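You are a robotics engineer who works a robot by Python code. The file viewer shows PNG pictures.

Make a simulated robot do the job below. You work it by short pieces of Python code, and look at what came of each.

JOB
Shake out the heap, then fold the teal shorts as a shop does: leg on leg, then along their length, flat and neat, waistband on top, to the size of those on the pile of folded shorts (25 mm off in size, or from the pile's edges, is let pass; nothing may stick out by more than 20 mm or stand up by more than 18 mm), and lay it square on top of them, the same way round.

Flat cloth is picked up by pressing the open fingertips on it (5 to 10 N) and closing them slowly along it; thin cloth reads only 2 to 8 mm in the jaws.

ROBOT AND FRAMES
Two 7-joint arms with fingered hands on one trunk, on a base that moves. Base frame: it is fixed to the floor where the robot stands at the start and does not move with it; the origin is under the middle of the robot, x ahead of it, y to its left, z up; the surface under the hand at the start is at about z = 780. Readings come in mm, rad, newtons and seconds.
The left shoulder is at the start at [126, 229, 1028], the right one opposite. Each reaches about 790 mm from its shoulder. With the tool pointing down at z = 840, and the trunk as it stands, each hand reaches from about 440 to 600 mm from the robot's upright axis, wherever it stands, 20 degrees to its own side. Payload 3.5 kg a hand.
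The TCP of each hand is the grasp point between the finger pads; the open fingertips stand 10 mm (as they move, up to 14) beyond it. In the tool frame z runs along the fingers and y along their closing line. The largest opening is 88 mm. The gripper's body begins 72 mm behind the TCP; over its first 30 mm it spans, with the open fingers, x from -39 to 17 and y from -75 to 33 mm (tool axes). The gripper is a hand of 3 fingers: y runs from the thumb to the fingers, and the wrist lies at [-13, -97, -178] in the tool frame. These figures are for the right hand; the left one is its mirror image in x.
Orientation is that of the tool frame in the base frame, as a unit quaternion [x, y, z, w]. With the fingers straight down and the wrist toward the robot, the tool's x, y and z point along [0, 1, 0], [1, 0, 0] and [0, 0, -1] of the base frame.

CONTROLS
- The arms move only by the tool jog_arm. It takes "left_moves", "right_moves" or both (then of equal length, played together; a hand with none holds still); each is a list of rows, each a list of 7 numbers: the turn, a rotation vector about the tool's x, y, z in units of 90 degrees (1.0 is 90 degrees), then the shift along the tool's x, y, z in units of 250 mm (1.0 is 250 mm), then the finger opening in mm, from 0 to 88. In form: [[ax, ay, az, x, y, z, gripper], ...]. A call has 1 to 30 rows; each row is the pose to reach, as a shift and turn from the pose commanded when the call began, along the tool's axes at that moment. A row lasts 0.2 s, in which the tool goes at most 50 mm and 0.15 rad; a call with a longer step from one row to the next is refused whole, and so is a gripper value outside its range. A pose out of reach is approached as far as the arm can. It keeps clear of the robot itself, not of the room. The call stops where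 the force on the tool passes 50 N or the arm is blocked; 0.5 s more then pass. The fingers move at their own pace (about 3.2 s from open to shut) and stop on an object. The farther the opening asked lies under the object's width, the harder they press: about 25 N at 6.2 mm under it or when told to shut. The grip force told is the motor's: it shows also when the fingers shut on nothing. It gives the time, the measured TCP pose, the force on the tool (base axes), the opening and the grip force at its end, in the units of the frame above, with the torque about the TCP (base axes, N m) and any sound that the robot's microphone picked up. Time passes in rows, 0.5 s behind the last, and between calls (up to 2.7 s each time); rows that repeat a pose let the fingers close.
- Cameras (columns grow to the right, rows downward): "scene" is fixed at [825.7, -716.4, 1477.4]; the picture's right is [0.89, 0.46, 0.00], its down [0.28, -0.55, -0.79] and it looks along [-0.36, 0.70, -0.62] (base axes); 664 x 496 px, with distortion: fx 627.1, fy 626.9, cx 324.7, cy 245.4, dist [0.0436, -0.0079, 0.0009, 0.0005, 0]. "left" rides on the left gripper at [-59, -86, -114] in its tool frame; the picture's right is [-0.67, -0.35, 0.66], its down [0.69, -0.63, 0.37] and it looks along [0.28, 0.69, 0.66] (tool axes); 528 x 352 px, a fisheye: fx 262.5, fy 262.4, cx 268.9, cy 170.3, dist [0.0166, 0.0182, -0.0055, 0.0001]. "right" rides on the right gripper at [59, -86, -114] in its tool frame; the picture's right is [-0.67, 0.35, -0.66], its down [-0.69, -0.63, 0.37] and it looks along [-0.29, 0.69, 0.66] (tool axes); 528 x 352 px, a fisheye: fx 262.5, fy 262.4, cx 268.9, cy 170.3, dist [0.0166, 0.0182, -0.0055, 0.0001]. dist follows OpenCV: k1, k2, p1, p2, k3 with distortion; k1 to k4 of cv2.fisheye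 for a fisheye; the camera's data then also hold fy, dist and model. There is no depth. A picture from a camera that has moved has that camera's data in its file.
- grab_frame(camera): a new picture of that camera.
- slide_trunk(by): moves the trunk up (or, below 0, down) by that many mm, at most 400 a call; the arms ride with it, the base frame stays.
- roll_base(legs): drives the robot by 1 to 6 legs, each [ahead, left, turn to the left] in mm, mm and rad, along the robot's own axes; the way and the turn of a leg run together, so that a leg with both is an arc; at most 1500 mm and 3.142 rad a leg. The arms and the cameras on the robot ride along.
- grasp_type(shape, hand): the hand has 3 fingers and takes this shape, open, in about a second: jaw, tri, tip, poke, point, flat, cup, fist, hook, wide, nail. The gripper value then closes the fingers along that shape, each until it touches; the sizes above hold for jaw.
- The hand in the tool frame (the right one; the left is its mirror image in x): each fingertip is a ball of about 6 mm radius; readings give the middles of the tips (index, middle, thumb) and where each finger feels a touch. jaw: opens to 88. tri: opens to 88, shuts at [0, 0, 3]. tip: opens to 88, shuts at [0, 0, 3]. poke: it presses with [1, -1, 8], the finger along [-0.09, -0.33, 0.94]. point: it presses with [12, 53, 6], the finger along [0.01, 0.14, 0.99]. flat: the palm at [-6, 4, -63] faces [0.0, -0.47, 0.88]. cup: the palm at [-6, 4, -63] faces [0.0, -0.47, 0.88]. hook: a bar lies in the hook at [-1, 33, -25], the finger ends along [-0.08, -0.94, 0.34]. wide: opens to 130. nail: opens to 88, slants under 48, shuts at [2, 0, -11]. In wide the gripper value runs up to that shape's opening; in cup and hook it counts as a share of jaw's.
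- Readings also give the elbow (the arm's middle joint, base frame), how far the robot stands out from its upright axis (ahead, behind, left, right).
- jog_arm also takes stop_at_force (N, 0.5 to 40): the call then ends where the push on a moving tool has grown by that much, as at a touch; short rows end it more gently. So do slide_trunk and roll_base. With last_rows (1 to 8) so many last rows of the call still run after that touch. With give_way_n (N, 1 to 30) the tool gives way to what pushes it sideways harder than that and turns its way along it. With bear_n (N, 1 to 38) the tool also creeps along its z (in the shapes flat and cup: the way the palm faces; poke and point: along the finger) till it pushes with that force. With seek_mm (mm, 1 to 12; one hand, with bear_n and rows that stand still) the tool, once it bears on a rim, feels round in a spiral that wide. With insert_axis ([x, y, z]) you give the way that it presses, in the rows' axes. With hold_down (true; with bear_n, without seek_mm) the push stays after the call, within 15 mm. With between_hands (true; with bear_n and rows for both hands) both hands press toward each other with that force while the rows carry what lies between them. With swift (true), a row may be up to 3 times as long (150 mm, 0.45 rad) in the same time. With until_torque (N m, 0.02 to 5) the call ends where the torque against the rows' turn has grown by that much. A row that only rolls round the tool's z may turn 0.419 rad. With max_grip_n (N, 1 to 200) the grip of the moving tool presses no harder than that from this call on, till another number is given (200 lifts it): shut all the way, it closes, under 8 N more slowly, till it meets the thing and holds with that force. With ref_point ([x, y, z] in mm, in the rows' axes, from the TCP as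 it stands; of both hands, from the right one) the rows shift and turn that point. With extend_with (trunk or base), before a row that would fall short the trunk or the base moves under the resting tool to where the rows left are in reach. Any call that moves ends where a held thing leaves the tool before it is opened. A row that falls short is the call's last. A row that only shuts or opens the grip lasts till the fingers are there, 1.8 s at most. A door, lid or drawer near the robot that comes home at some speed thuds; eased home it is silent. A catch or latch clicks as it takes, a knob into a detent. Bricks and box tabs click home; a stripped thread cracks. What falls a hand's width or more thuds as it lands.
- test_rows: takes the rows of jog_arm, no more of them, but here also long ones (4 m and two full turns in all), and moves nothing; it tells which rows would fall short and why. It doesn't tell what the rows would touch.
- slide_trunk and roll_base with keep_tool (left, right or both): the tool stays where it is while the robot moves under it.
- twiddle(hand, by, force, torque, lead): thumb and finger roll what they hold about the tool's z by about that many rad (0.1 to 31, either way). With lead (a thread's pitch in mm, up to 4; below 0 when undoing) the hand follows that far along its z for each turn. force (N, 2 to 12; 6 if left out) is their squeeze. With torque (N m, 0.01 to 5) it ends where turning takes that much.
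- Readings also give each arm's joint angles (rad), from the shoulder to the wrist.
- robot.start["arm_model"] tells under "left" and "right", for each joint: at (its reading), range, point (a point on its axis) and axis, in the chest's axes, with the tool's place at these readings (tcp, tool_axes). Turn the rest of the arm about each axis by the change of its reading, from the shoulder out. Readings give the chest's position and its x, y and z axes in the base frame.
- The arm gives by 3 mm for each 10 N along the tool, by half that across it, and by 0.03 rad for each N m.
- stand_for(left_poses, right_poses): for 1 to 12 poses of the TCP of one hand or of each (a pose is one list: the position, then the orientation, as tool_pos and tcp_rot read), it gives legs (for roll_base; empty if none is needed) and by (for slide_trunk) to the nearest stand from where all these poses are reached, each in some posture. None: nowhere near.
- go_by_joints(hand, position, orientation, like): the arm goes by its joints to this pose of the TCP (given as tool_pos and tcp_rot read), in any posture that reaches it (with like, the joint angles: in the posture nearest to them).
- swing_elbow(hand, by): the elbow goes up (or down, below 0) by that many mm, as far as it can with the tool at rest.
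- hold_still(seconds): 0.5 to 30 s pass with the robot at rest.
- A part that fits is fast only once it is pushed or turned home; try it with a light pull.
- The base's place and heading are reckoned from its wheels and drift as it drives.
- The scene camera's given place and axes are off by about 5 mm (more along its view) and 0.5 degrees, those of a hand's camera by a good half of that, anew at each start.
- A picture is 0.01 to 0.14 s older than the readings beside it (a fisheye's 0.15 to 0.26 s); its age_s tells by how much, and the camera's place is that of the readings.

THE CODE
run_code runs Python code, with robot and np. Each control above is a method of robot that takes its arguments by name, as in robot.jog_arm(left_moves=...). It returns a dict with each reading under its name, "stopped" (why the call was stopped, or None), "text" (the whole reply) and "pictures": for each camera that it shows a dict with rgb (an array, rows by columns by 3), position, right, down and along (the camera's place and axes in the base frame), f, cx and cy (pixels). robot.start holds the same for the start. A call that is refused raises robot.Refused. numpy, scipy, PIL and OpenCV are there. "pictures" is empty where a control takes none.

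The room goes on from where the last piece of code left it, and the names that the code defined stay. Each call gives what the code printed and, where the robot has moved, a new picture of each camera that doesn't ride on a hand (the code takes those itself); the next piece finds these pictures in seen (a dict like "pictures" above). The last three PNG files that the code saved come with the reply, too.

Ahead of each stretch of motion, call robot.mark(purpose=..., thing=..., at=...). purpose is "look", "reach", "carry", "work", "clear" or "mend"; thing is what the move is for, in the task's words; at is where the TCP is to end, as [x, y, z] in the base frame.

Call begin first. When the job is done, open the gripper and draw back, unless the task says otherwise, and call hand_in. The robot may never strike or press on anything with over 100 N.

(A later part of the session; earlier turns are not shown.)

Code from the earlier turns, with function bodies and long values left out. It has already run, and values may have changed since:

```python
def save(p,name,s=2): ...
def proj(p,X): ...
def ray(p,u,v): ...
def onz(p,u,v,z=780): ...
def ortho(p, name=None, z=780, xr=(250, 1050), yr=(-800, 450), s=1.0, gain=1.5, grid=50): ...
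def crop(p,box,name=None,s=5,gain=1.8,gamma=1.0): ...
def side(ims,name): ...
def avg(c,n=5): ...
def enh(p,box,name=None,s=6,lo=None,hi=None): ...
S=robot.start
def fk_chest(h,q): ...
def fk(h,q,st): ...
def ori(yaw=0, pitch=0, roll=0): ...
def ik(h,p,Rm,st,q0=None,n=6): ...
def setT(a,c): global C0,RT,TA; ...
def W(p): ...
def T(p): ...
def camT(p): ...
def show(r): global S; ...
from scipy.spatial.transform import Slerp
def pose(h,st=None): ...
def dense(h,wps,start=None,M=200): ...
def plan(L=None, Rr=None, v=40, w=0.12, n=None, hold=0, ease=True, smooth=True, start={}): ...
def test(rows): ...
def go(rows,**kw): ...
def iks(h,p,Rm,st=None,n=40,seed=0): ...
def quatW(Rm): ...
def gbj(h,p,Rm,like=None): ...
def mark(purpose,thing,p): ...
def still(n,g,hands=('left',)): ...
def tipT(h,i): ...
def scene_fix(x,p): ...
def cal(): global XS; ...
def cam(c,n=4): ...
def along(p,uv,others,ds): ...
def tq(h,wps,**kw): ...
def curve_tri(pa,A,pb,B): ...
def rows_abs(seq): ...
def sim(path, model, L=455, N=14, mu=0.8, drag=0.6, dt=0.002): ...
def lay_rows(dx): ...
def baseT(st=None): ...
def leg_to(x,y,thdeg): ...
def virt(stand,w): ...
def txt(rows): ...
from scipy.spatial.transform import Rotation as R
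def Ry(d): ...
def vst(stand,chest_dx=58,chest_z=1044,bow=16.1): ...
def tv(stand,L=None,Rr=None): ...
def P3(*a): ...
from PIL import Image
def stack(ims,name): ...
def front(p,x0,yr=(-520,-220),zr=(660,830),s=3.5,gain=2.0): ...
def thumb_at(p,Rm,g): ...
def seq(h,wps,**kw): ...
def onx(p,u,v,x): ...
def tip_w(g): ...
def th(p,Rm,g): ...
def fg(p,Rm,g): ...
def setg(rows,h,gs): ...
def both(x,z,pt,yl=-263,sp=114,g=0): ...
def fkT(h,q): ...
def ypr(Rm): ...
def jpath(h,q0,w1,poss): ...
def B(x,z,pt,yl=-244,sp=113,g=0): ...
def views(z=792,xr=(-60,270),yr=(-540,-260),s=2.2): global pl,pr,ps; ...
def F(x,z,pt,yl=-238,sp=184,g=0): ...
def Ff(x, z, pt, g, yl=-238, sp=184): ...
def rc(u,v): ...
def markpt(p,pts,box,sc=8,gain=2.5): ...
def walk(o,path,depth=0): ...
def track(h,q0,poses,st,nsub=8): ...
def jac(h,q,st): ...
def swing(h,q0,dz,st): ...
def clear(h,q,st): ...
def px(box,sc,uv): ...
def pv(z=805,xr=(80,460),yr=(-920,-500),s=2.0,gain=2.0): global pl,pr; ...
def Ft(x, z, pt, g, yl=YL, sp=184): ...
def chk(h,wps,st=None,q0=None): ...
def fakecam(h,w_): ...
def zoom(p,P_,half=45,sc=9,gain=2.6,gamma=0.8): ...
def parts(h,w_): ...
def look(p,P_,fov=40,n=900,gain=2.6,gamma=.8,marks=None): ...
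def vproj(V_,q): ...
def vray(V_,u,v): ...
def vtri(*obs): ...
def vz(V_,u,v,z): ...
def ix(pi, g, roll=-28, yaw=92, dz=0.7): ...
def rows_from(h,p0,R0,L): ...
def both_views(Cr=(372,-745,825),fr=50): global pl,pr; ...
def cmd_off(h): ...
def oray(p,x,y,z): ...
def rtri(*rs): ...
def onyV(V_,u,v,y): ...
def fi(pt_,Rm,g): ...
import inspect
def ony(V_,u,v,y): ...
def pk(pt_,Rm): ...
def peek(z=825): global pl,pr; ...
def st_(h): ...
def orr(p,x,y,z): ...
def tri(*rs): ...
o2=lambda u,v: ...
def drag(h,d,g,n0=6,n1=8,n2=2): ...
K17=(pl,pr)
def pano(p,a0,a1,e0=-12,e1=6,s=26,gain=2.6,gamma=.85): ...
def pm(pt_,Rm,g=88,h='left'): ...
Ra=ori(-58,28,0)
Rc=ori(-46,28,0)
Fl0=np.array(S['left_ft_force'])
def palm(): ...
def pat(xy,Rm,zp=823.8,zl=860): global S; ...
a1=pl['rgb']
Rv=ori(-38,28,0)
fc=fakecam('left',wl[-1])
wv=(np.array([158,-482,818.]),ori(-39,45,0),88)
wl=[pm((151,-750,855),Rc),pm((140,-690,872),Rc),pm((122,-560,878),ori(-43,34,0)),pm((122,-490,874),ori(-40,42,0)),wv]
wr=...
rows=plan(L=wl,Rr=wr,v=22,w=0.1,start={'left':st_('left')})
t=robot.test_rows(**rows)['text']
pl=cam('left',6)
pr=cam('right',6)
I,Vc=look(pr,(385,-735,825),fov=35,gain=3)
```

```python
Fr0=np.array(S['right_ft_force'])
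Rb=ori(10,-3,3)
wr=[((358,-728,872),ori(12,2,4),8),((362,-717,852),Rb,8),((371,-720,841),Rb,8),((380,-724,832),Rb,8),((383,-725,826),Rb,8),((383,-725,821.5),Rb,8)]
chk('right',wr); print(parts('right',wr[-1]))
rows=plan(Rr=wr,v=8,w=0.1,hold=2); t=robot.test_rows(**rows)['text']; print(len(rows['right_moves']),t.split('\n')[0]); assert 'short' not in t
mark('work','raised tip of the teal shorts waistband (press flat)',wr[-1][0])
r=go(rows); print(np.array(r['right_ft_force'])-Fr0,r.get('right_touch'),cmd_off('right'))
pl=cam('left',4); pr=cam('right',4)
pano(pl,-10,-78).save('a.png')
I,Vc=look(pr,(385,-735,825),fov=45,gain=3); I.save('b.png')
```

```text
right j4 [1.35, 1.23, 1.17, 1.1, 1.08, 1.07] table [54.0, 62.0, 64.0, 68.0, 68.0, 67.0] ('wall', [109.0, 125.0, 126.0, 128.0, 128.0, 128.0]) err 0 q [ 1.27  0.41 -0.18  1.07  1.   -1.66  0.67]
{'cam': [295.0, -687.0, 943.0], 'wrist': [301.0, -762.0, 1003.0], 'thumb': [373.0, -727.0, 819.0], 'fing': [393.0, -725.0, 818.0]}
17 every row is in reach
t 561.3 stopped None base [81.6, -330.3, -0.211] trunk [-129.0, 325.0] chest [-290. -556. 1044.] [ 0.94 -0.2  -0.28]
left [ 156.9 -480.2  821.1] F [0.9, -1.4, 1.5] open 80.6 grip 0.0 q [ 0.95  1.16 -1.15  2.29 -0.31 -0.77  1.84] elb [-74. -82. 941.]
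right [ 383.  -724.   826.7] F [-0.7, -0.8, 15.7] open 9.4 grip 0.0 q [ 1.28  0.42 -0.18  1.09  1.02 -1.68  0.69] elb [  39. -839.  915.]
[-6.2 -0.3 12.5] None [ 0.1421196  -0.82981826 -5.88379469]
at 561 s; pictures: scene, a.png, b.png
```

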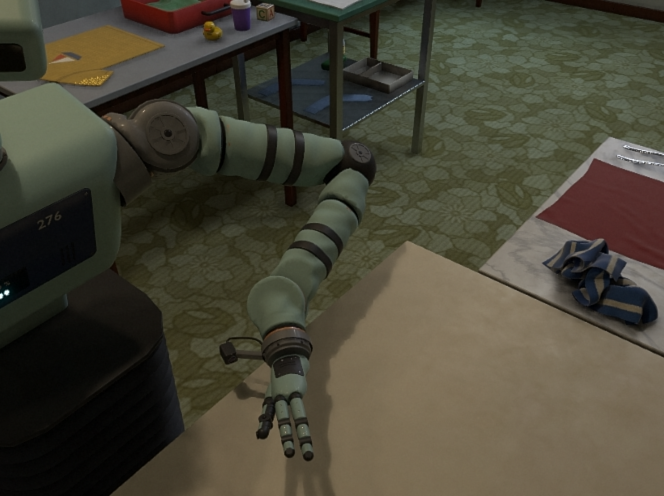

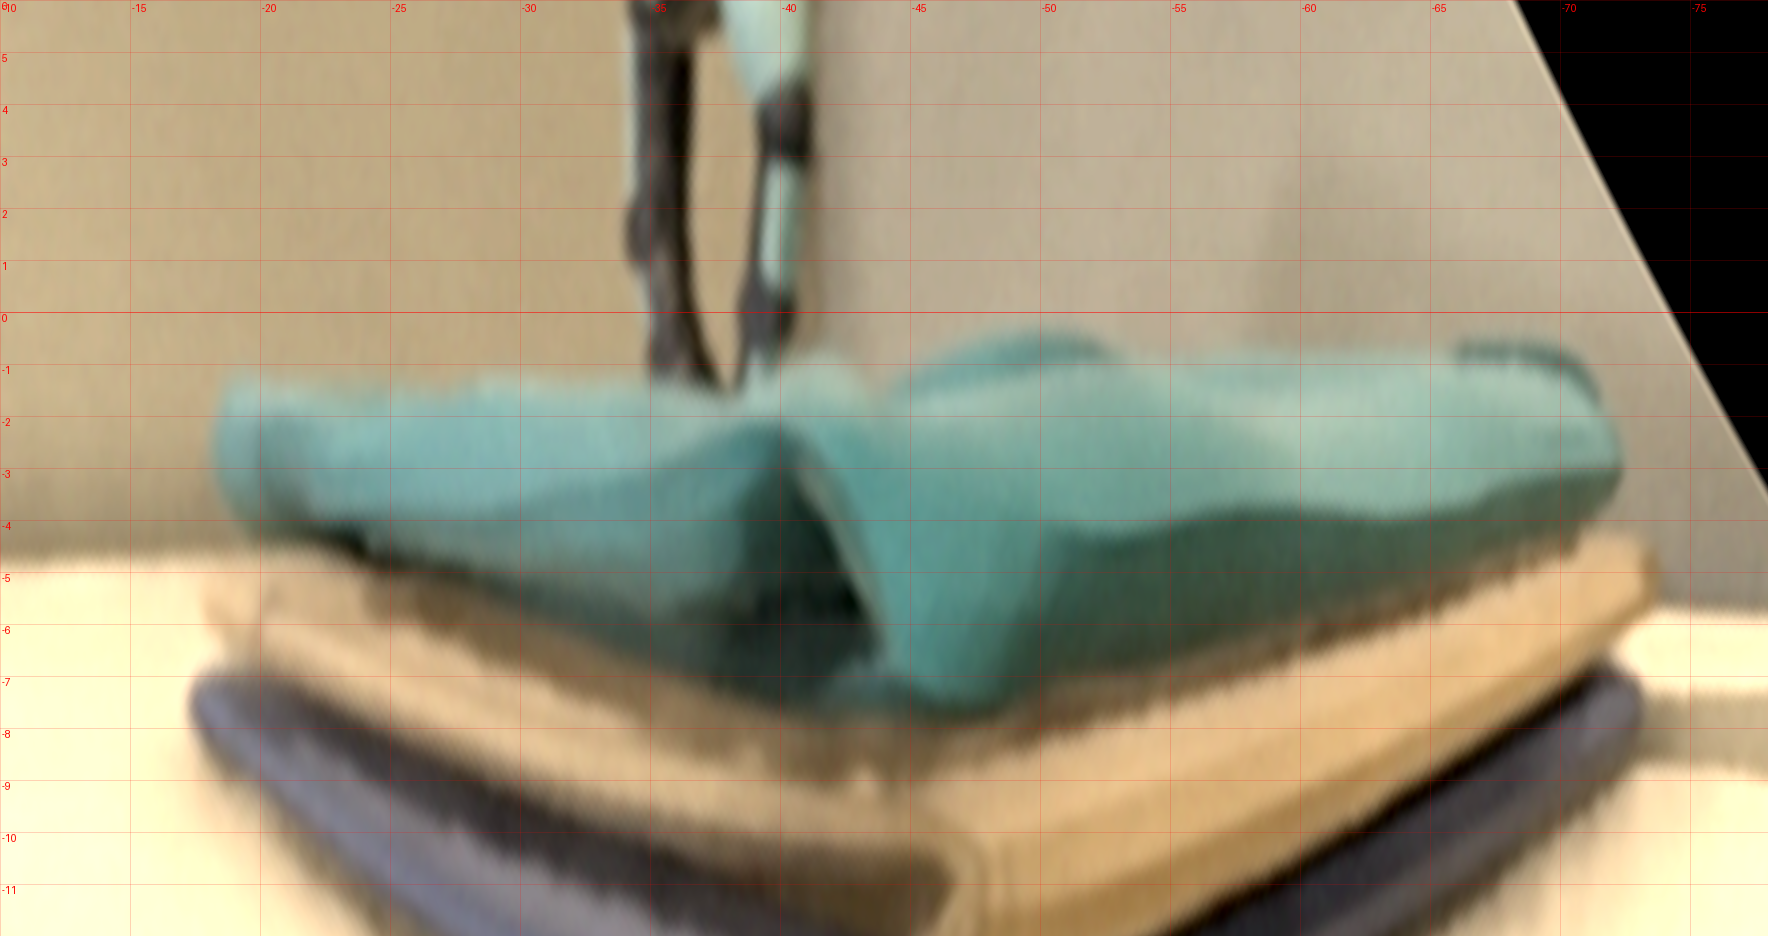

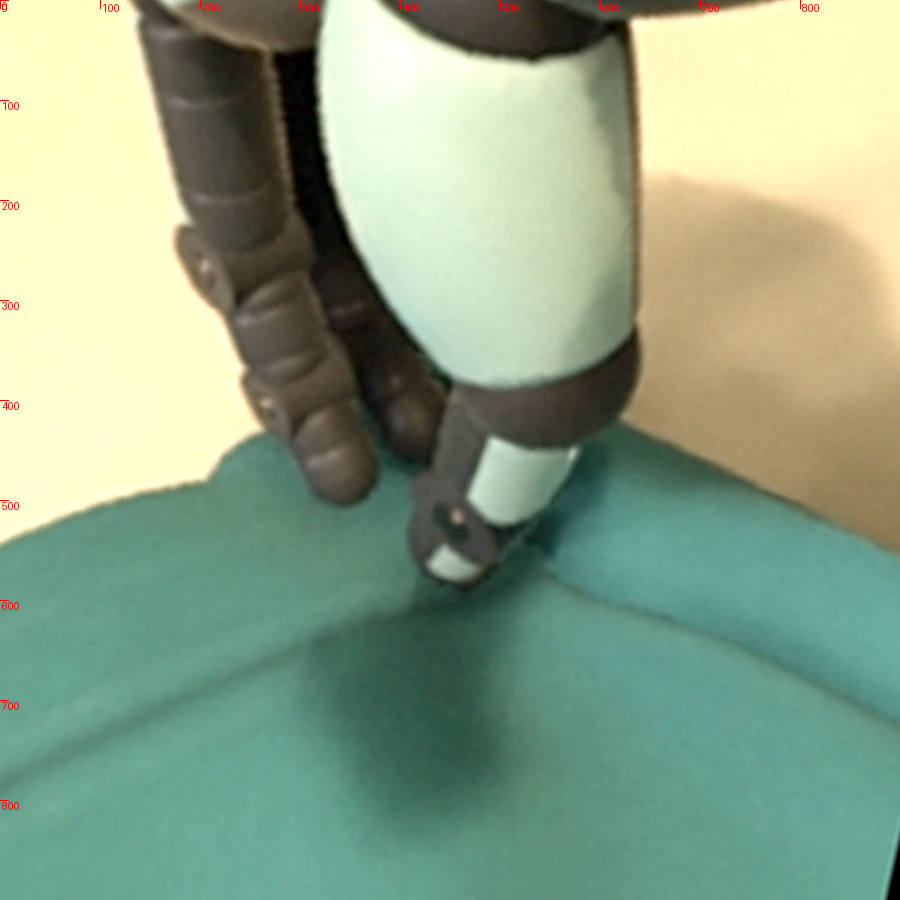

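```python
r=robot.hold_still(seconds=4); S=r
p0,R0=st_('right')
wr=[(p0+np.array([0,0,16]),R0,8),((378,-735,862),ori(11,0,4),8),((355,-760,882),ori(14,6,6),8)]
rows=plan(Rr=wr,v=10,w=0.1,hold=1,start={'right':(p0,R0)}); t=robot.test_rows(**rows)['text']; assert 'short' not in t
mark('clear','teal shorts waistband',wr[-1][0])
r=go(rows)
pl=cam('left',6); pr=cam('right',6); K21=(pl,pr); print(pl['position'],pr['position'])
pano(pl,-10,-78).save('a.png')
I,Vc=look(pr,(385,-735,825),fov=35,gain=3); I.save('b.png')
ortho(pr,'c.png',z=825,xr=(250,460),yr=(-880,-540),s=3,gain=2.6)
```

```text
t 567.9 stopped None base [81.6, -330.3, -0.211] trunk [-129.0, 325.0] chest [-288. -557. 1044.] [ 0.94 -0.2  -0.28]
left [ 157.8 -480.5  821. ] F [0.2, -1.4, 1.2] open 80.6 grip 0.1 q [ 0.95  1.17 -1.15  2.3  -0.3  -0.77  1.84] elb [-76. -82. 942.]
right [ 355.2 -759.8  882.7] F [5.8, -0.6, 3.0] open 7.2 grip 0.1 q [ 1.14  0.52 -0.05  1.44  1.17 -1.78  0.71] elb [  16. -883.  894.]
[  10.62124304 -437.39100265  840.9       ] [ 250.06363325 -737.56840315  993.6       ]
at 568 s; pictures: scene, a.png, b.png, c.png
```

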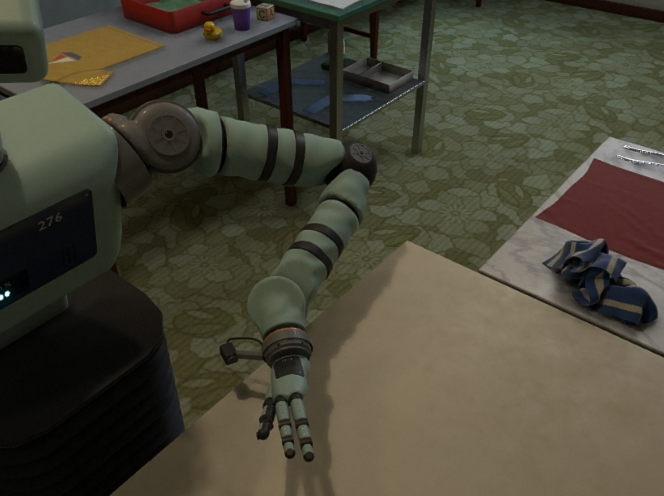

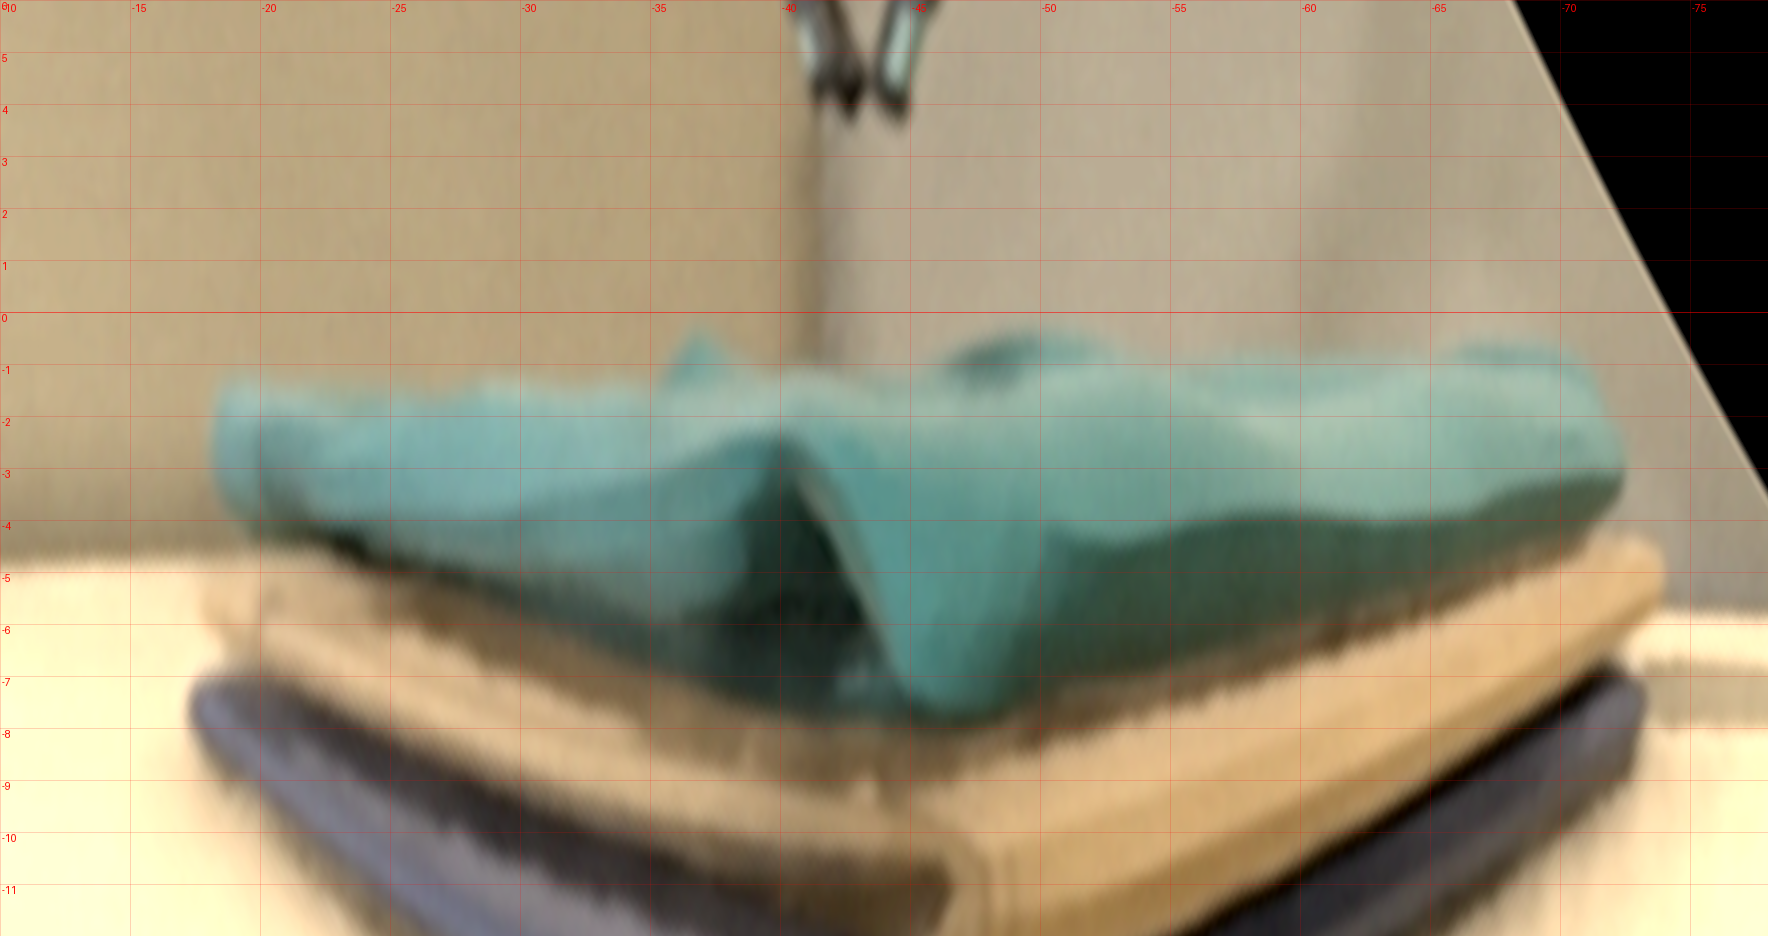

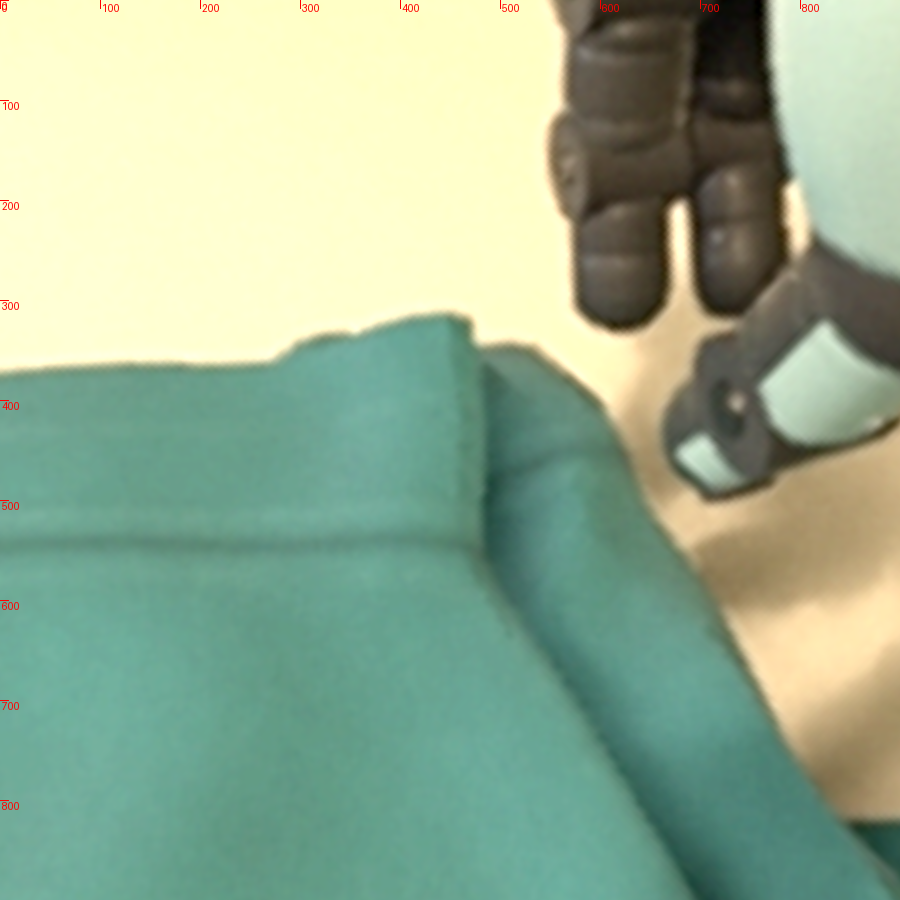

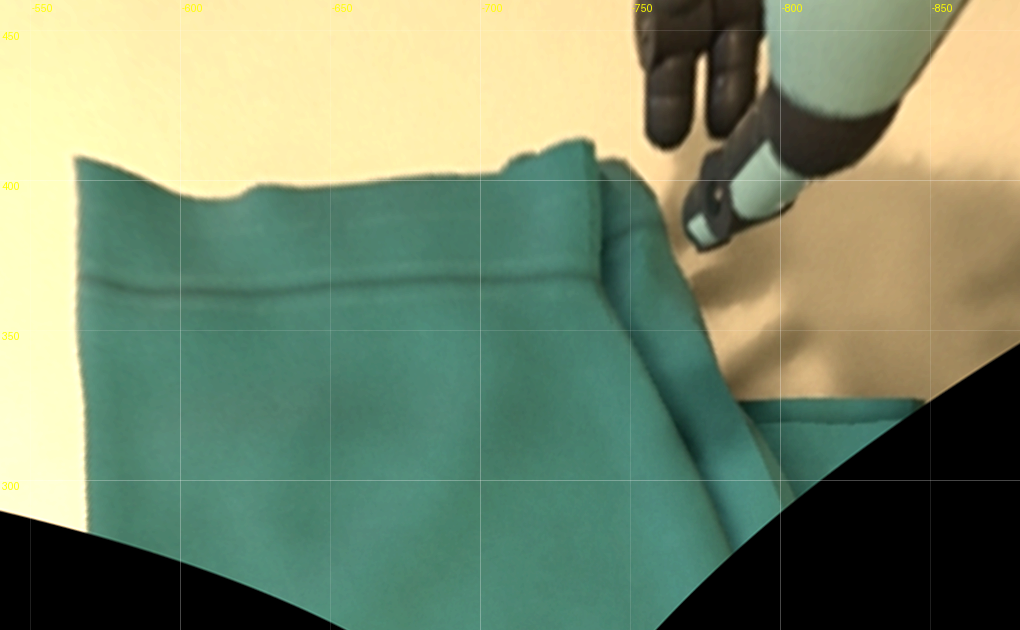

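```python
w_=(np.array([392,-815,905.]),ori(-62,-8,12),8)
wr=[((375,-785,898),ori(-20,0,9),8),w_]
print(parts('right',w_)); chk('right',wr)
fc=fakecam('right',w_); print([np.asarray(proj(fc,np.array(q,float))).round().tolist() for q in ((410,-745,815),(400,-650,825),(400,-565,830),(320,-860,820))])
rows=plan(Rr=wr,v=25,w=0.13); t=robot.test_rows(**rows)['text']; print(len(rows['right_moves']),t.split('\n')[0]); assert 'short' not in t
mark('look','far edge of the teal shorts against the pile',w_[0])
r=go(rows)
pr=cam('right',6); K22=pr; print(pr['position'])
Image.fromarray(np.clip(pr['rgb']*2.4,0,255).astype('uint8')).resize((1320,880),Image.BICUBIC).save('a.png')
ortho(pr,'c.png',z=815,xr=(280,460),yr=(-900,-540),s=4,gain=2.6,grid=10)
```

```text
{'cam': [388.0, -739.0, 1039.0], 'wrist': [312.0, -777.0, 1088.0], 'thumb': [387.0, -806.0, 903.0], 'fing': [396.0, -824.0, 900.0]}
right j4 [1.3, 0.99] table [72.0, 112.0] ('wall', [109.0, 149.0]) err 0 q [ 1.44  0.38  0.02  0.99  0.7  -2.2   1.95]
[[134.0, 258.0], [32.0, 315.0], [-52.0, 348.0], [294.0, 286.0]]
13 every row is in reach
t 570.7 stopped None base [81.6, -330.3, -0.211] trunk [-129.0, 325.0] chest [-288. -556. 1044.] [ 0.94 -0.2  -0.28]
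left [ 157.9 -480.3  820.8] F [0.8, -1.0, 1.8] open 80.6 grip 0.0 q [ 0.95  1.17 -1.15  2.3  -0.3  -0.77  1.83] elb [-76. -82. 942.]
right [ 392.9 -815.2  905.1] F [2.0, 1.6, 0.6] open 7.2 grip 0.1 q [ 1.44  0.36  0.05  1.    0.68 -2.23  1.95] elb [  59. -815.  958.]
[ 389.34490327 -740.84526475 1040.1       ]
at 571 s; pictures: scene, a.png, c.png
```

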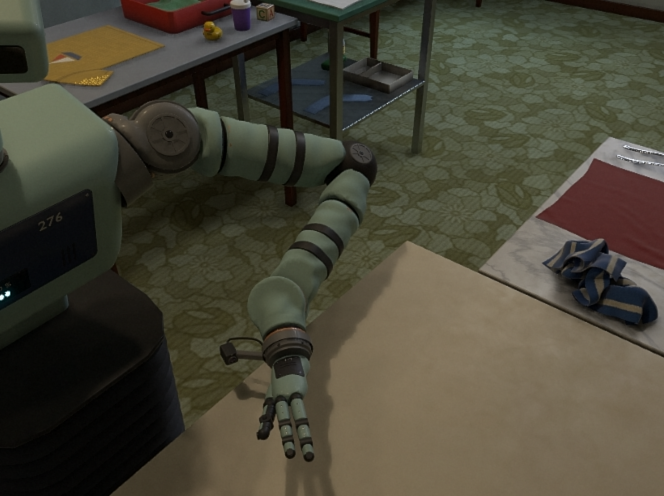

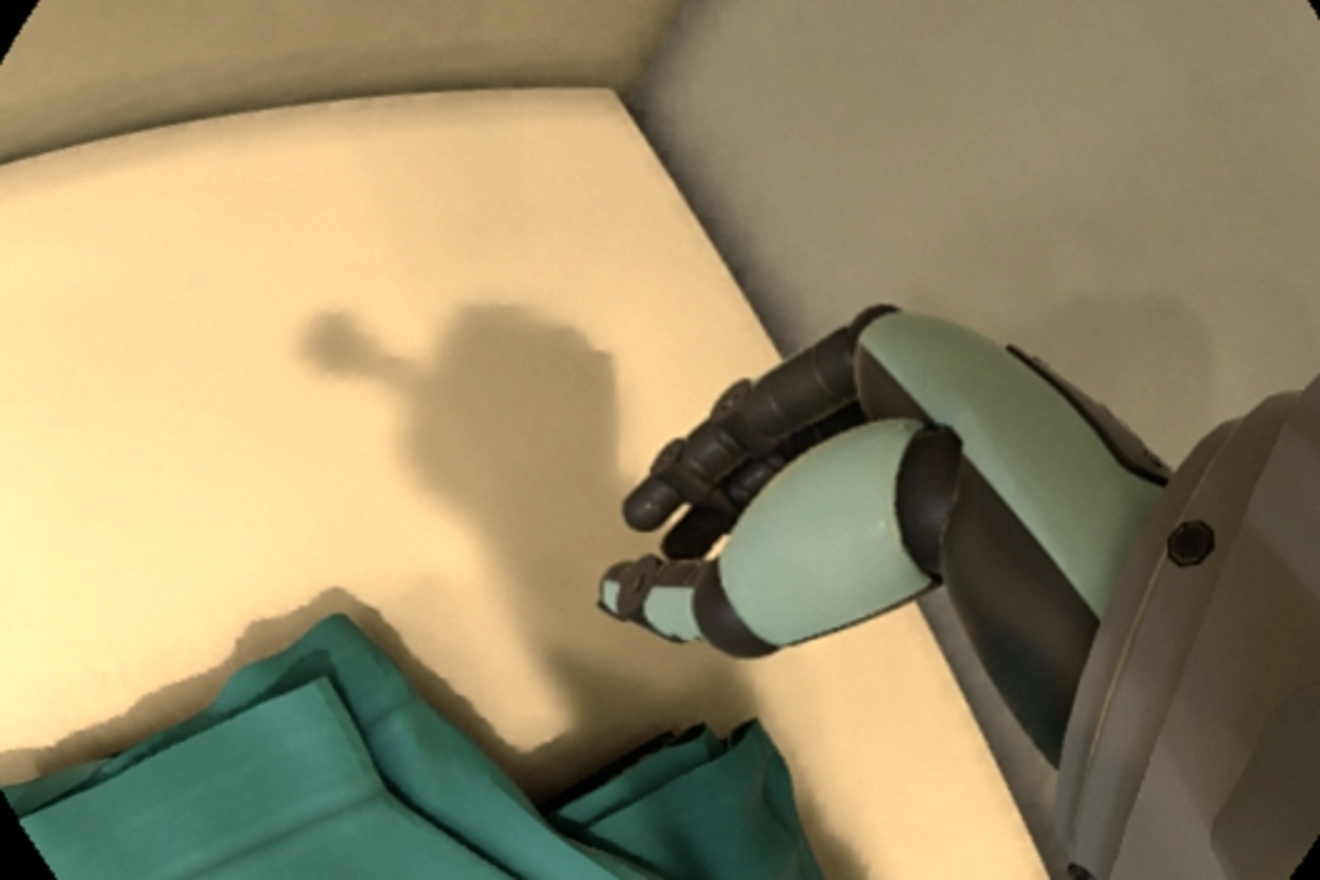

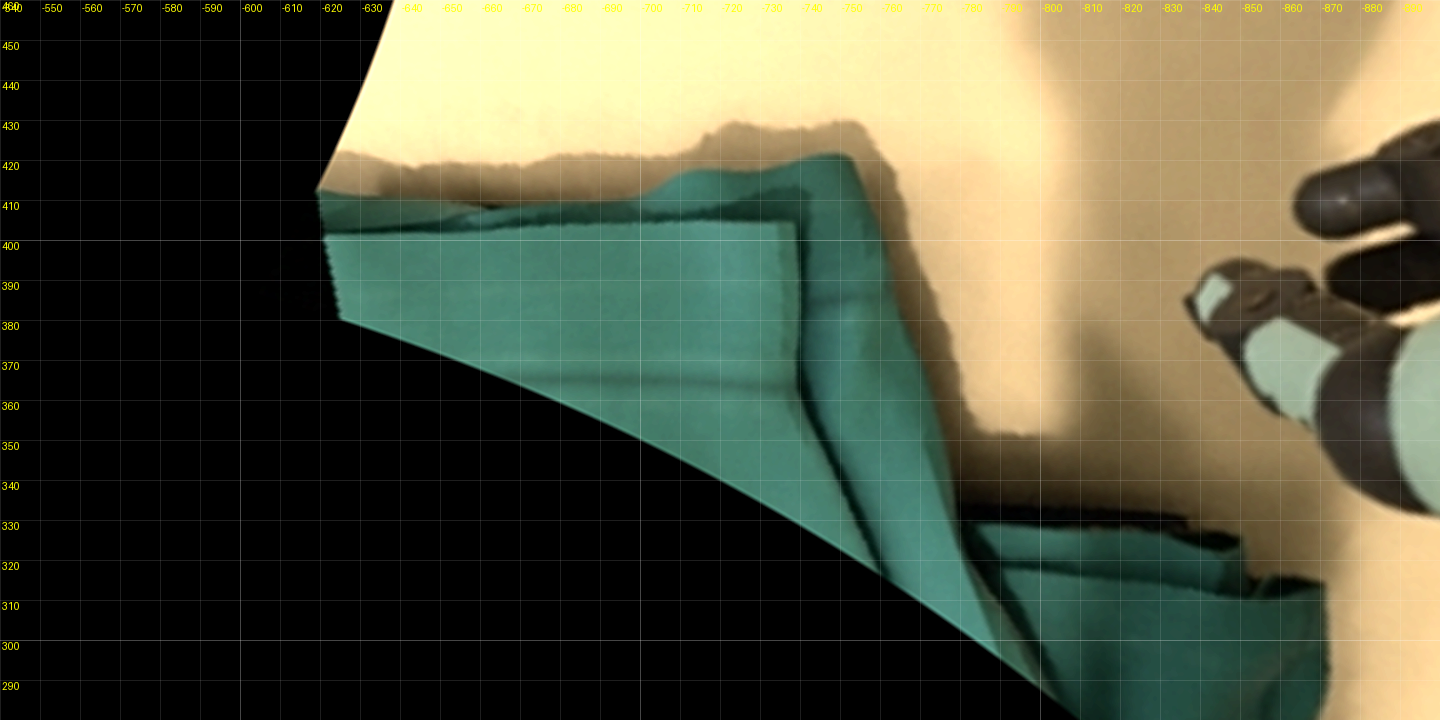

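```python
for yaw,pitch,roll in ((-68,-25,8),(-68,-30,15),(-68,-35,20),(-55,-25,15),(-80,-35,20)):
    Rx=ori(yaw,pitch,roll); g=40
    wr=[fi((300,-830,890),ori((yaw-62)/2,(pitch-8)/2,(roll+12)/2),g),fi((178,-833,865),Rx,g),fi((175,-833,826),Rx,g),fi((150,-838,826),Rx,g)]
    print(yaw,pitch,roll,parts('right',wr[2])); chk('right',wr)
    o=track('right',S['right_joint angles'],wr,S,nsub=4); print('   ',[x[1].round().tolist() for x in o[1:]],seq('right',wr))
```

```text
-68 -25 8 {'cam': [192.0, -770.0, 987.0], 'wrist': [124.0, -816.0, 1039.0], 'thumb': [156.0, -790.0, 848.0], 'fing': [175.0, -833.0, 826.0]}
right j4 [1.53, 2.03, 2.04, 2.14] table [47.0, 46.0, 13.0, 18.0] ('wall', [170.0, 164.0, 164.0, 159.0]) err 0 q [ 1.17 -0.38  0.81  2.14  0.73 -3.28  1.97]
    [[-11.0, -647.0, 891.0], [-33.0, -664.0, 852.0], [-40.0, -651.0, 854.0]] every row is in reach
-68 -30 15 {'cam': [177.0, -791.0, 994.0], 'wrist': [107.0, -844.0, 1034.0], 'thumb': [154.0, -793.0, 852.0], 'fing': [175.0, -833.0, 826.0]}
right j4 [1.57, 2.09, 2.1, 2.2] table [43.0, 58.0, 20.0, 27.0] ('wall', [170.0, 137.0, 137.0, 132.0]) err 0 q [ 1.24 -0.39  0.98  2.2   0.84 -3.28  1.91]
    [[-6.0, -643.0, 904.0], [-28.0, -658.0, 861.0], [-32.0, -645.0, 867.0]] every row is in reach
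-68 -35 20 {'cam': [168.0, -810.0, 998.0], 'wrist': [97.0, -868.0, 1028.0], 'thumb': [151.0, -797.0, 855.0], 'fing': [175.0, -833.0, 826.0]}
right j4 [1.6, 2.12, 2.12, 2.22] table [42.0, 78.0, 34.0, 45.0] ('wall', [164.0, 112.0, 112.0, 107.0]) err 0 q [ 1.36 -0.39  1.19  2.22  0.91 -3.31  1.83]
    [[3.0, -639.0, 924.0], [-18.0, -652.0, 878.0], [-19.0, -639.0, 889.0]] every row is in reach
-55 -25 15 {'cam': [161.0, -780.0, 990.0], 'wrist': [100.0, -843.0, 1032.0], 'thumb': [145.0, -797.0, 848.0], 'fing': [175.0, -833.0, 826.0]}
right j4 [1.61, 2.12, 2.12, 2.22] table [35.0, 50.0, 12.0, 20.0] ('wall', [170.0, 137.0, 137.0, 132.0]) err 0 q [ 1.2  -0.39  0.94  2.22  0.92 -3.31  1.75]
    [[-10.0, -645.0, 896.0], [-33.0, -665.0, 851.0], [-37.0, -649.0, 858.0]] every row is in reach
-80 -35 20 {'cam': [173.0, -809.0, 998.0], 'wrist': [92.0, -851.0, 1028.0], 'thumb': [159.0, -793.0, 855.0], 'fing': [175.0, -833.0, 826.0]}
right j4 [1.59, 2.15, 2.16, 2.25] table [43.0, 55.0, 17.0, 25.0] ('wall', [170.0, 129.0, 129.0, 124.0]) err 0 q [ 1.23 -0.4   1.02  2.25  0.85 -3.21  2.03]
    [[-9.0, -642.0, 900.0], [-33.0, -658.0, 856.0], [-36.0, -644.0, 864.0]] every row is in reach
at 571 s; pictures: scene
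```

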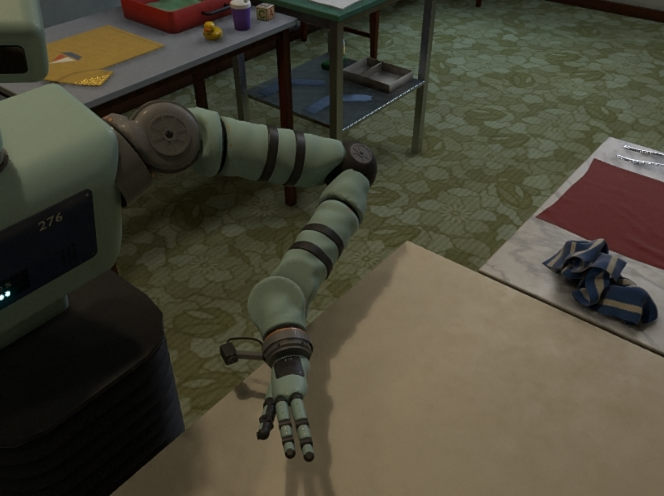

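```python
for dz in (0,100):
  stt=S if dz==0 else vst(dz=dz) if 'dz' in inspect.signature(vst).parameters else None
  if stt is None: break
  for yaw,pitch,roll in ((0,20,0),(20,15,0),(30,15,10),(45,12,15),(10,30,0)):
    Rx=ori(yaw,pitch,roll); g=30
    wr=[((300,-820,900),ori((yaw-62)/2,(pitch-8)/2,(roll+12)/2),g),th((178,-833,865),Rx,g),th((175,-833,826),Rx,g),th((150,-838,826),Rx,g)]
    print(dz,yaw,pitch,roll,parts('right',wr[2])); chk('right',wr,stt)
    o=track('right',S['right_joint angles'],wr,stt,nsub=4); print('   ',[x[1].round().tolist() for x in o[1:]])
```

```text
0 0 20 0 {'cam': [74.0, -774.0, 914.0], 'wrist': [42.0, -846.0, 970.0], 'thumb': [175.0, -833.0, 826.0], 'fing': [214.0, -835.0, 840.0]}
right j4 [1.75, 2.3, 2.28, 2.37] table [12.0, 53.0, 54.0, 69.0] ('wall', [106.0, 5.0, 9.0, 2.0]) err 0 q [ 0.37  0.62  0.08  2.37  0.88 -1.72  0.98]
    [[-126.0, -961.0, 809.0], [-156.0, -957.0, 794.0], [-178.0, -964.0, 791.0]]
0 20 15 0 {'cam': [67.0, -809.0, 922.0], 'wrist': [66.0, -886.0, 981.0], 'thumb': [175.0, -833.0, 826.0], 'fing': [214.0, -821.0, 837.0]}
right j4 [1.74, 2.18, 2.17, 2.25] table [16.0, 38.0, 37.0, 52.0] ('wall', [95.0, 23.0, 40.0, 32.0]) err 0 q [ 0.45  0.5   0.28  2.25  1.3  -1.85  0.55]
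    [[-112.0, -943.0, 804.0], [-137.0, -926.0, 783.0], [-158.0, -934.0, 779.0]]
0 30 15 10 {'cam': [74.0, -844.0, 931.0], 'wrist': [91.0, -928.0, 977.0], 'thumb': [175.0, -833.0, 826.0], 'fing': [212.0, -816.0, 836.0]}
right j4 [1.75, 2.03, 2.02, 2.1] table [13.0, 29.0, 23.0, 38.0] ('wall', [83.0, 30.0, 50.0, 42.0]) err 0 q [ 0.5   0.46  0.4   2.1   1.63 -1.95  0.45]
    [[-102.0, -936.0, 806.0], [-122.0, -916.0, 784.0], [-143.0, -924.0, 779.0]]
0 45 12 15 {'cam': [91.0, -873.0, 939.0], 'wrist': [134.0, -951.0, 978.0], 'thumb': [175.0, -833.0, 826.0], 'fing': [207.0, -807.0, 834.0]}
right j4 [1.71, 1.82, 1.81, 1.9] table [15.0, 20.0, 11.0, 21.0] ('wall', [78.0, 30.0, 30.0, 25.0]) err 0 q [ 0.61  0.49  0.41  1.9   1.97 -2.19  0.42]
    [[-75.0, -936.0, 824.0], [-90.0, -917.0, 802.0], [-111.0, -928.0, 796.0]]
0 10 30 0 {'cam': [52.0, -795.0, 895.0], 'wrist': [23.0, -873.0, 945.0], 'thumb': [175.0, -833.0, 826.0], 'fing': [211.0, -829.0, 847.0]}
right j4 [1.82, 2.32, 2.29, 2.37] table [9.0, 83.0, 70.0, 85.0] ('wall', [82.0, -35.0, -23.0, -29.0]) err 0 q [ 0.21  0.73  0.11  2.37  0.8  -1.22  0.73]
    [[-174.0, -1001.0, 823.0], [-200.0, -989.0, 806.0], [-225.0, -995.0, 807.0]]
at 571 s; pictures: none, as the robot has not moved
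```

```python
ortho(K17[1],'a.png',z=828,xr=(100,330),yr=(-890,-740),s=4.5,gain=2.8,grid=10); print(K17[1]['position'])
def mf(pt_,Rm): return (np.array(pt_,float)-Rm@np.array([9,89,-16]),Rm,88)
Rs=ori(-70,-2,4)
wl=[pm((125,-500,895),ori(-45,36,0)),pm((135,-640,905),ori(-58,16,2)),mf((182,-826,862),Rs),mf((182,-826,826),Rs),mf((158,-832,826),Rs)]
chk('left',wl); print(parts('left',wl[3]))
o=track('left',S['left_joint angles'],wl,S,nsub=4); print([x[1].round().tolist() for x in o])
a,b,pts=fk('right',np.array(S['right_joint angles']),S); Pt=np.array([T(q) for q in pts]); el,wrs=Pt[3],Pt[5]
def dseg(q,a,b):
    u=np.clip((q-a)@(b-a)/((b-a)@(b-a)),0,1); return np.linalg.norm(q-a-u*(b-a))
for w_ in wl[2:]:
    P_=parts('left',w_); print([round(dseg(np.array(P_[k]),el,wrs)) for k in ('cam','wrist')], round(dseg(w_[0]+w_[1]@np.array([6,10,-95]),el,wrs)))
print(seq('left',wl))
```

```text
[ 106.05000632 -843.40774016  987.5       ]
left j4 [2.32, 1.99, 1.44, 1.42, 1.49] table [97.0, 156.0, 198.0, 162.0, 162.0]  err 0 q [ 2.14  0.26 -1.79  1.49  1.61 -0.66  0.79]
{'cam': [53.0, -691.0, 925.0], 'wrist': [113.0, -659.0, 994.0], 'thumb': [127.0, -698.0, 811.0], 'fing': [163.0, -791.0, 808.0]}
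[[-21.0, -111.0, 979.0], [66.0, -252.0, 1065.0], [56.0, -395.0, 1128.0], [59.0, -401.0, 1108.0], [55.0, -409.0, 1118.0]]
[122, 148] 71
[127, 145] 98
[125, 143] 87
every row is in reach
at 571 s; pictures: scene, a.png
```

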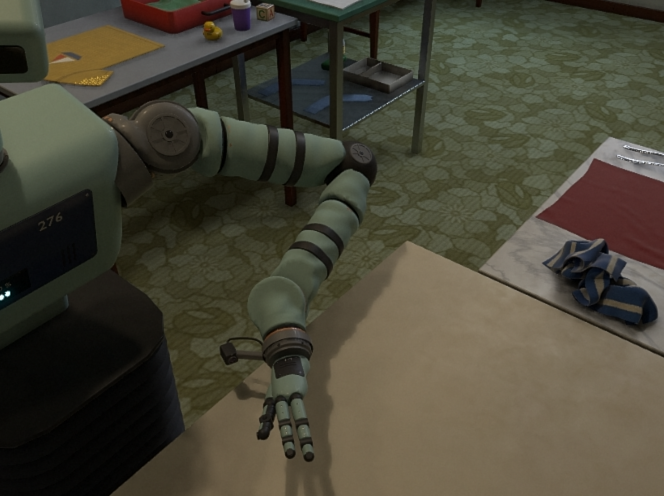

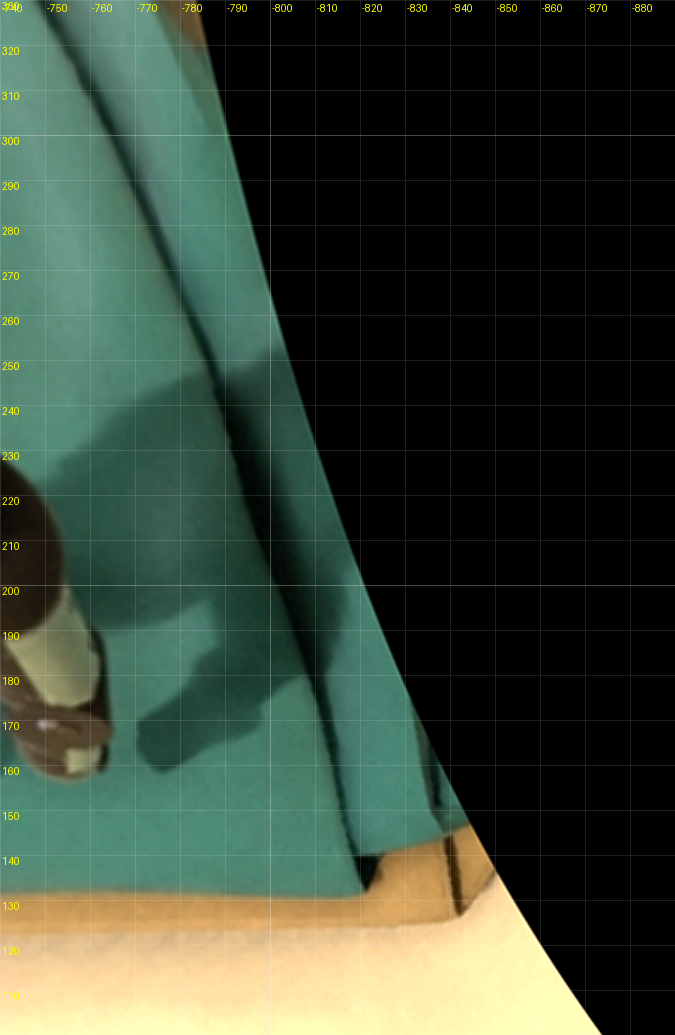

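```python
Rs=ori(-70,2,5)
wl=[pm((128,-490,885),ori(-44,38,0)),pm((132,-620,895),ori(-57,20,2)),mf((180,-805,856),ori(-67,7,4)),mf((183,-824,847),Rs)]
for w_ in wl[1:]+[mf((183,-824,826),Rs),mf((160,-829,826),Rs)]:
    P_=parts('left',w_); print([round(dseg(np.array(P_[k]),el,wrs)) for k in ('cam','wrist')], round(dseg(w_[0]+w_[1]@np.array([6,10,-95]),el,wrs)), round(dseg(w_[0]+w_[1]@np.array([6,40,-65]),el,wrs)), (w_[0]+w_[1]@np.array([-34,47,-39])).round(),(w_[0]+w_[1]@np.array([-10,80.5,-20.5])).round())
chk('left',wl)
rows=plan(L=wl,v=26,w=0.1); t=robot.test_rows(**rows)['text']; print(len(rows['left_moves']),t.split('\n')[0]); assert 'short' not in t
mark('reach','lower layer of the teal shorts at the fold',wl[-1][0])
r=go(rows)
pl=cam('left',4); pr=cam('right',4); K23=(pl,pr); print(pl['position'],pr['position'])
Image.fromarray(np.clip(np.hstack([pl['rgb'],pr['rgb']])*2.2,0,255).astype('uint8')).resize((1848,616),Image.BICUBIC).save('a.png')
I,Ve=look(pl,(165,-820,830),fov=45,gain=3); I.save('b.png')
```

```text
[251, 305] 198 178 [ 125. -682.  886.] [ 166. -701.  881.]
[155, 187] 103 108 [ 122. -781.  871.] [ 159. -804.  858.]
[134, 157] 90 106 [ 126. -799.  865.] [ 162. -822.  850.]
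[139, 158] 106 124 [ 126. -799.  844.] [ 162. -822.  829.]
[138, 156] 95 113 [ 103. -804.  844.] [ 139. -827.  829.]
left j4 [2.3, 2.06, 1.64, 1.49] table [81.0, 137.0, 162.0, 170.0]  err 0 q [ 2.12  0.32 -1.77  1.49  1.56 -0.6   0.74]
13 every row is in reach
t 574.3 stopped None base [81.6, -330.3, -0.211] trunk [-129.0, 325.0] chest [-287. -558. 1043.] [ 0.94 -0.2  -0.28]
left [ 146.  -745.5  826.9] F [-0.9, 0.8, 0.1] open 80.6 grip 0.1 q [ 2.14  0.32 -1.78  1.51  1.54 -0.59  0.78] elb [  57. -392. 1125.]
right [ 393.  -816.5  904.9] F [2.9, 1.1, 1.7] open 7.2 grip 0.2 q [ 1.44  0.36  0.06  1.01  0.68 -2.23  1.95] elb [  59. -815.  956.]
[  50.95722625 -684.21956351  931.3       ] [ 389.06563021 -741.92785727 1039.9       ]
at 574 s; pictures: scene, a.png, b.png
```

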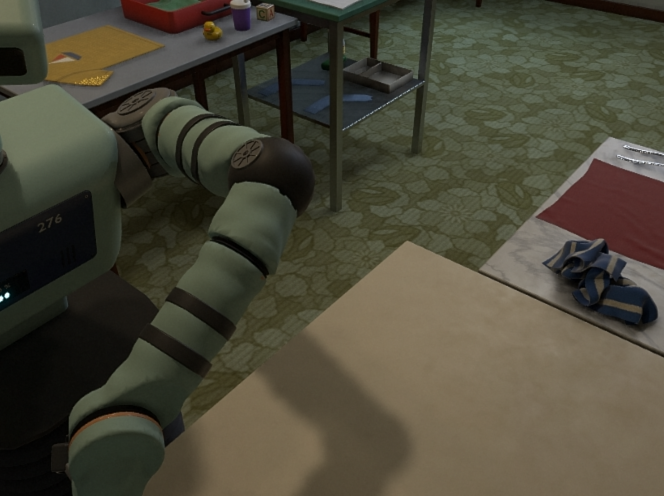

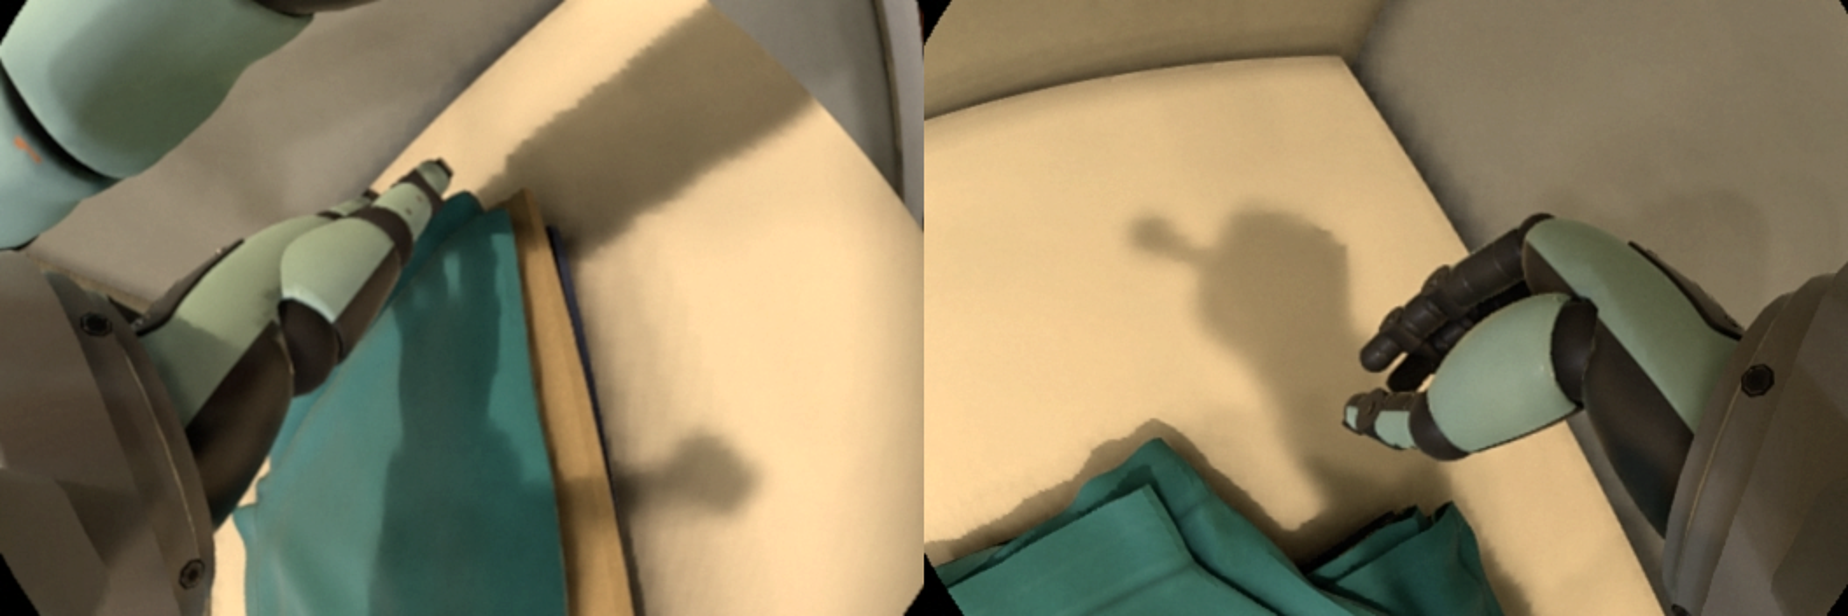

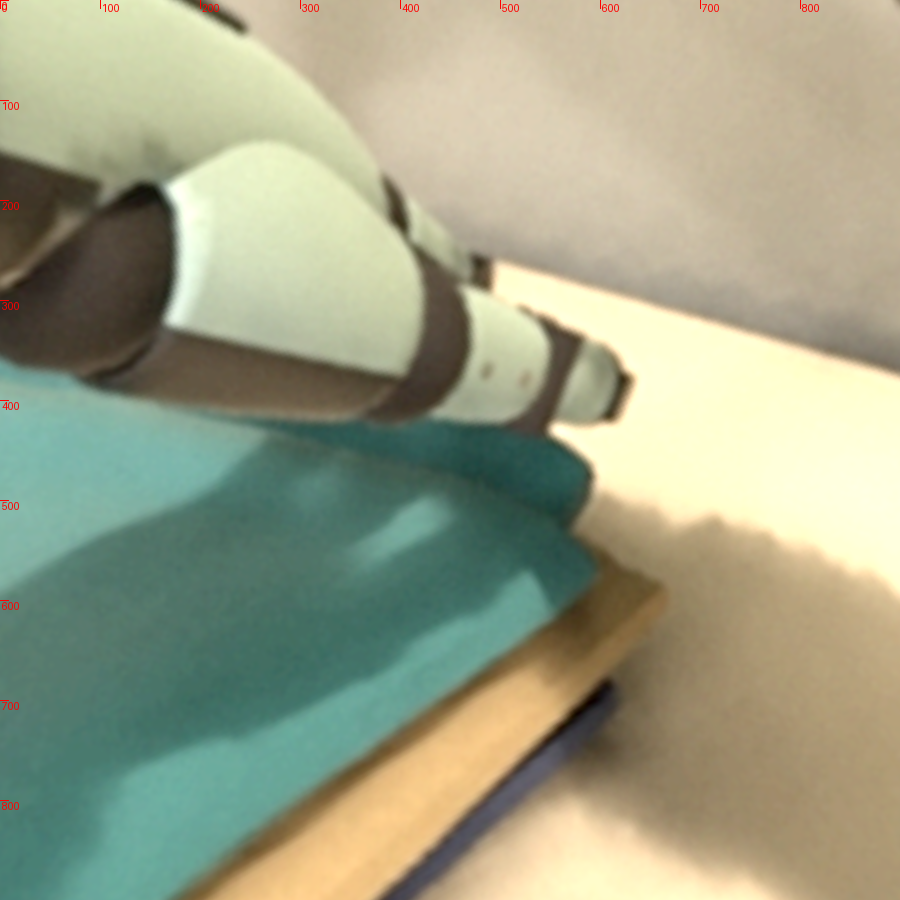

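```python
Fl0=np.array(S['left_ft_force'])
wl=[mf((183,-825,834),Rs),mf((183,-825,825.5),Rs),mf((180,-825.7,824.5),Rs),mf((168,-828,824.5),Rs)]
rows=plan(L=wl,v=4.5,w=0.1,hold=2); t=robot.test_rows(**rows)['text']; print(len(rows['left_moves']),t.split('\n')[0]); assert 'short' not in t
mark('work','lower layer of the teal shorts (draw flush)',wl[-1][0])
r=go(rows); p,Rm=pose('left'); print(np.array(r['left_ft_force'])-Fl0,[(p+Rm@np.array(q)).round(1) for q in r['left_fingertips']])
def watch():
    global pl,pr
    pl=cam('left',4); pr=cam('right',4)
    I,V_=look(pl,(165,-790,830),fov=65,gain=3); I.save('b.png')
    ortho(pr,'c.png',z=815,xr=(280,460),yr=(-900,-600),s=4,gain=2.6,grid=10)
watch()
```

```text
13 every row is in reach
t 577.4 stopped None base [81.6, -330.3, -0.211] trunk [-129.0, 325.0] chest [-287. -558. 1043.] [ 0.94 -0.2  -0.28]
left [ 130.6 -746.6  805.4] F [1.8, 0.1, 2.5] open 0.0 grip 0.1 q [ 2.1   0.3  -1.79  1.56  1.39 -0.6   0.92] elb [  60. -394. 1112.]
right [ 392.9 -816.4  905. ] F [3.3, 0.7, 1.2] open 7.2 grip 0.0 q [ 1.44  0.36  0.06  1.01  0.68 -2.23  1.95] elb [  59. -815.  956.]
[ 2.7 -0.7  2.4] [array([ 148.4, -825. ,  828.7]), array([ 169. , -825.7,  824.6]), array([ 111.5, -802.6,  844.3])]
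at 577 s; pictures: scene, b.png, c.png
```

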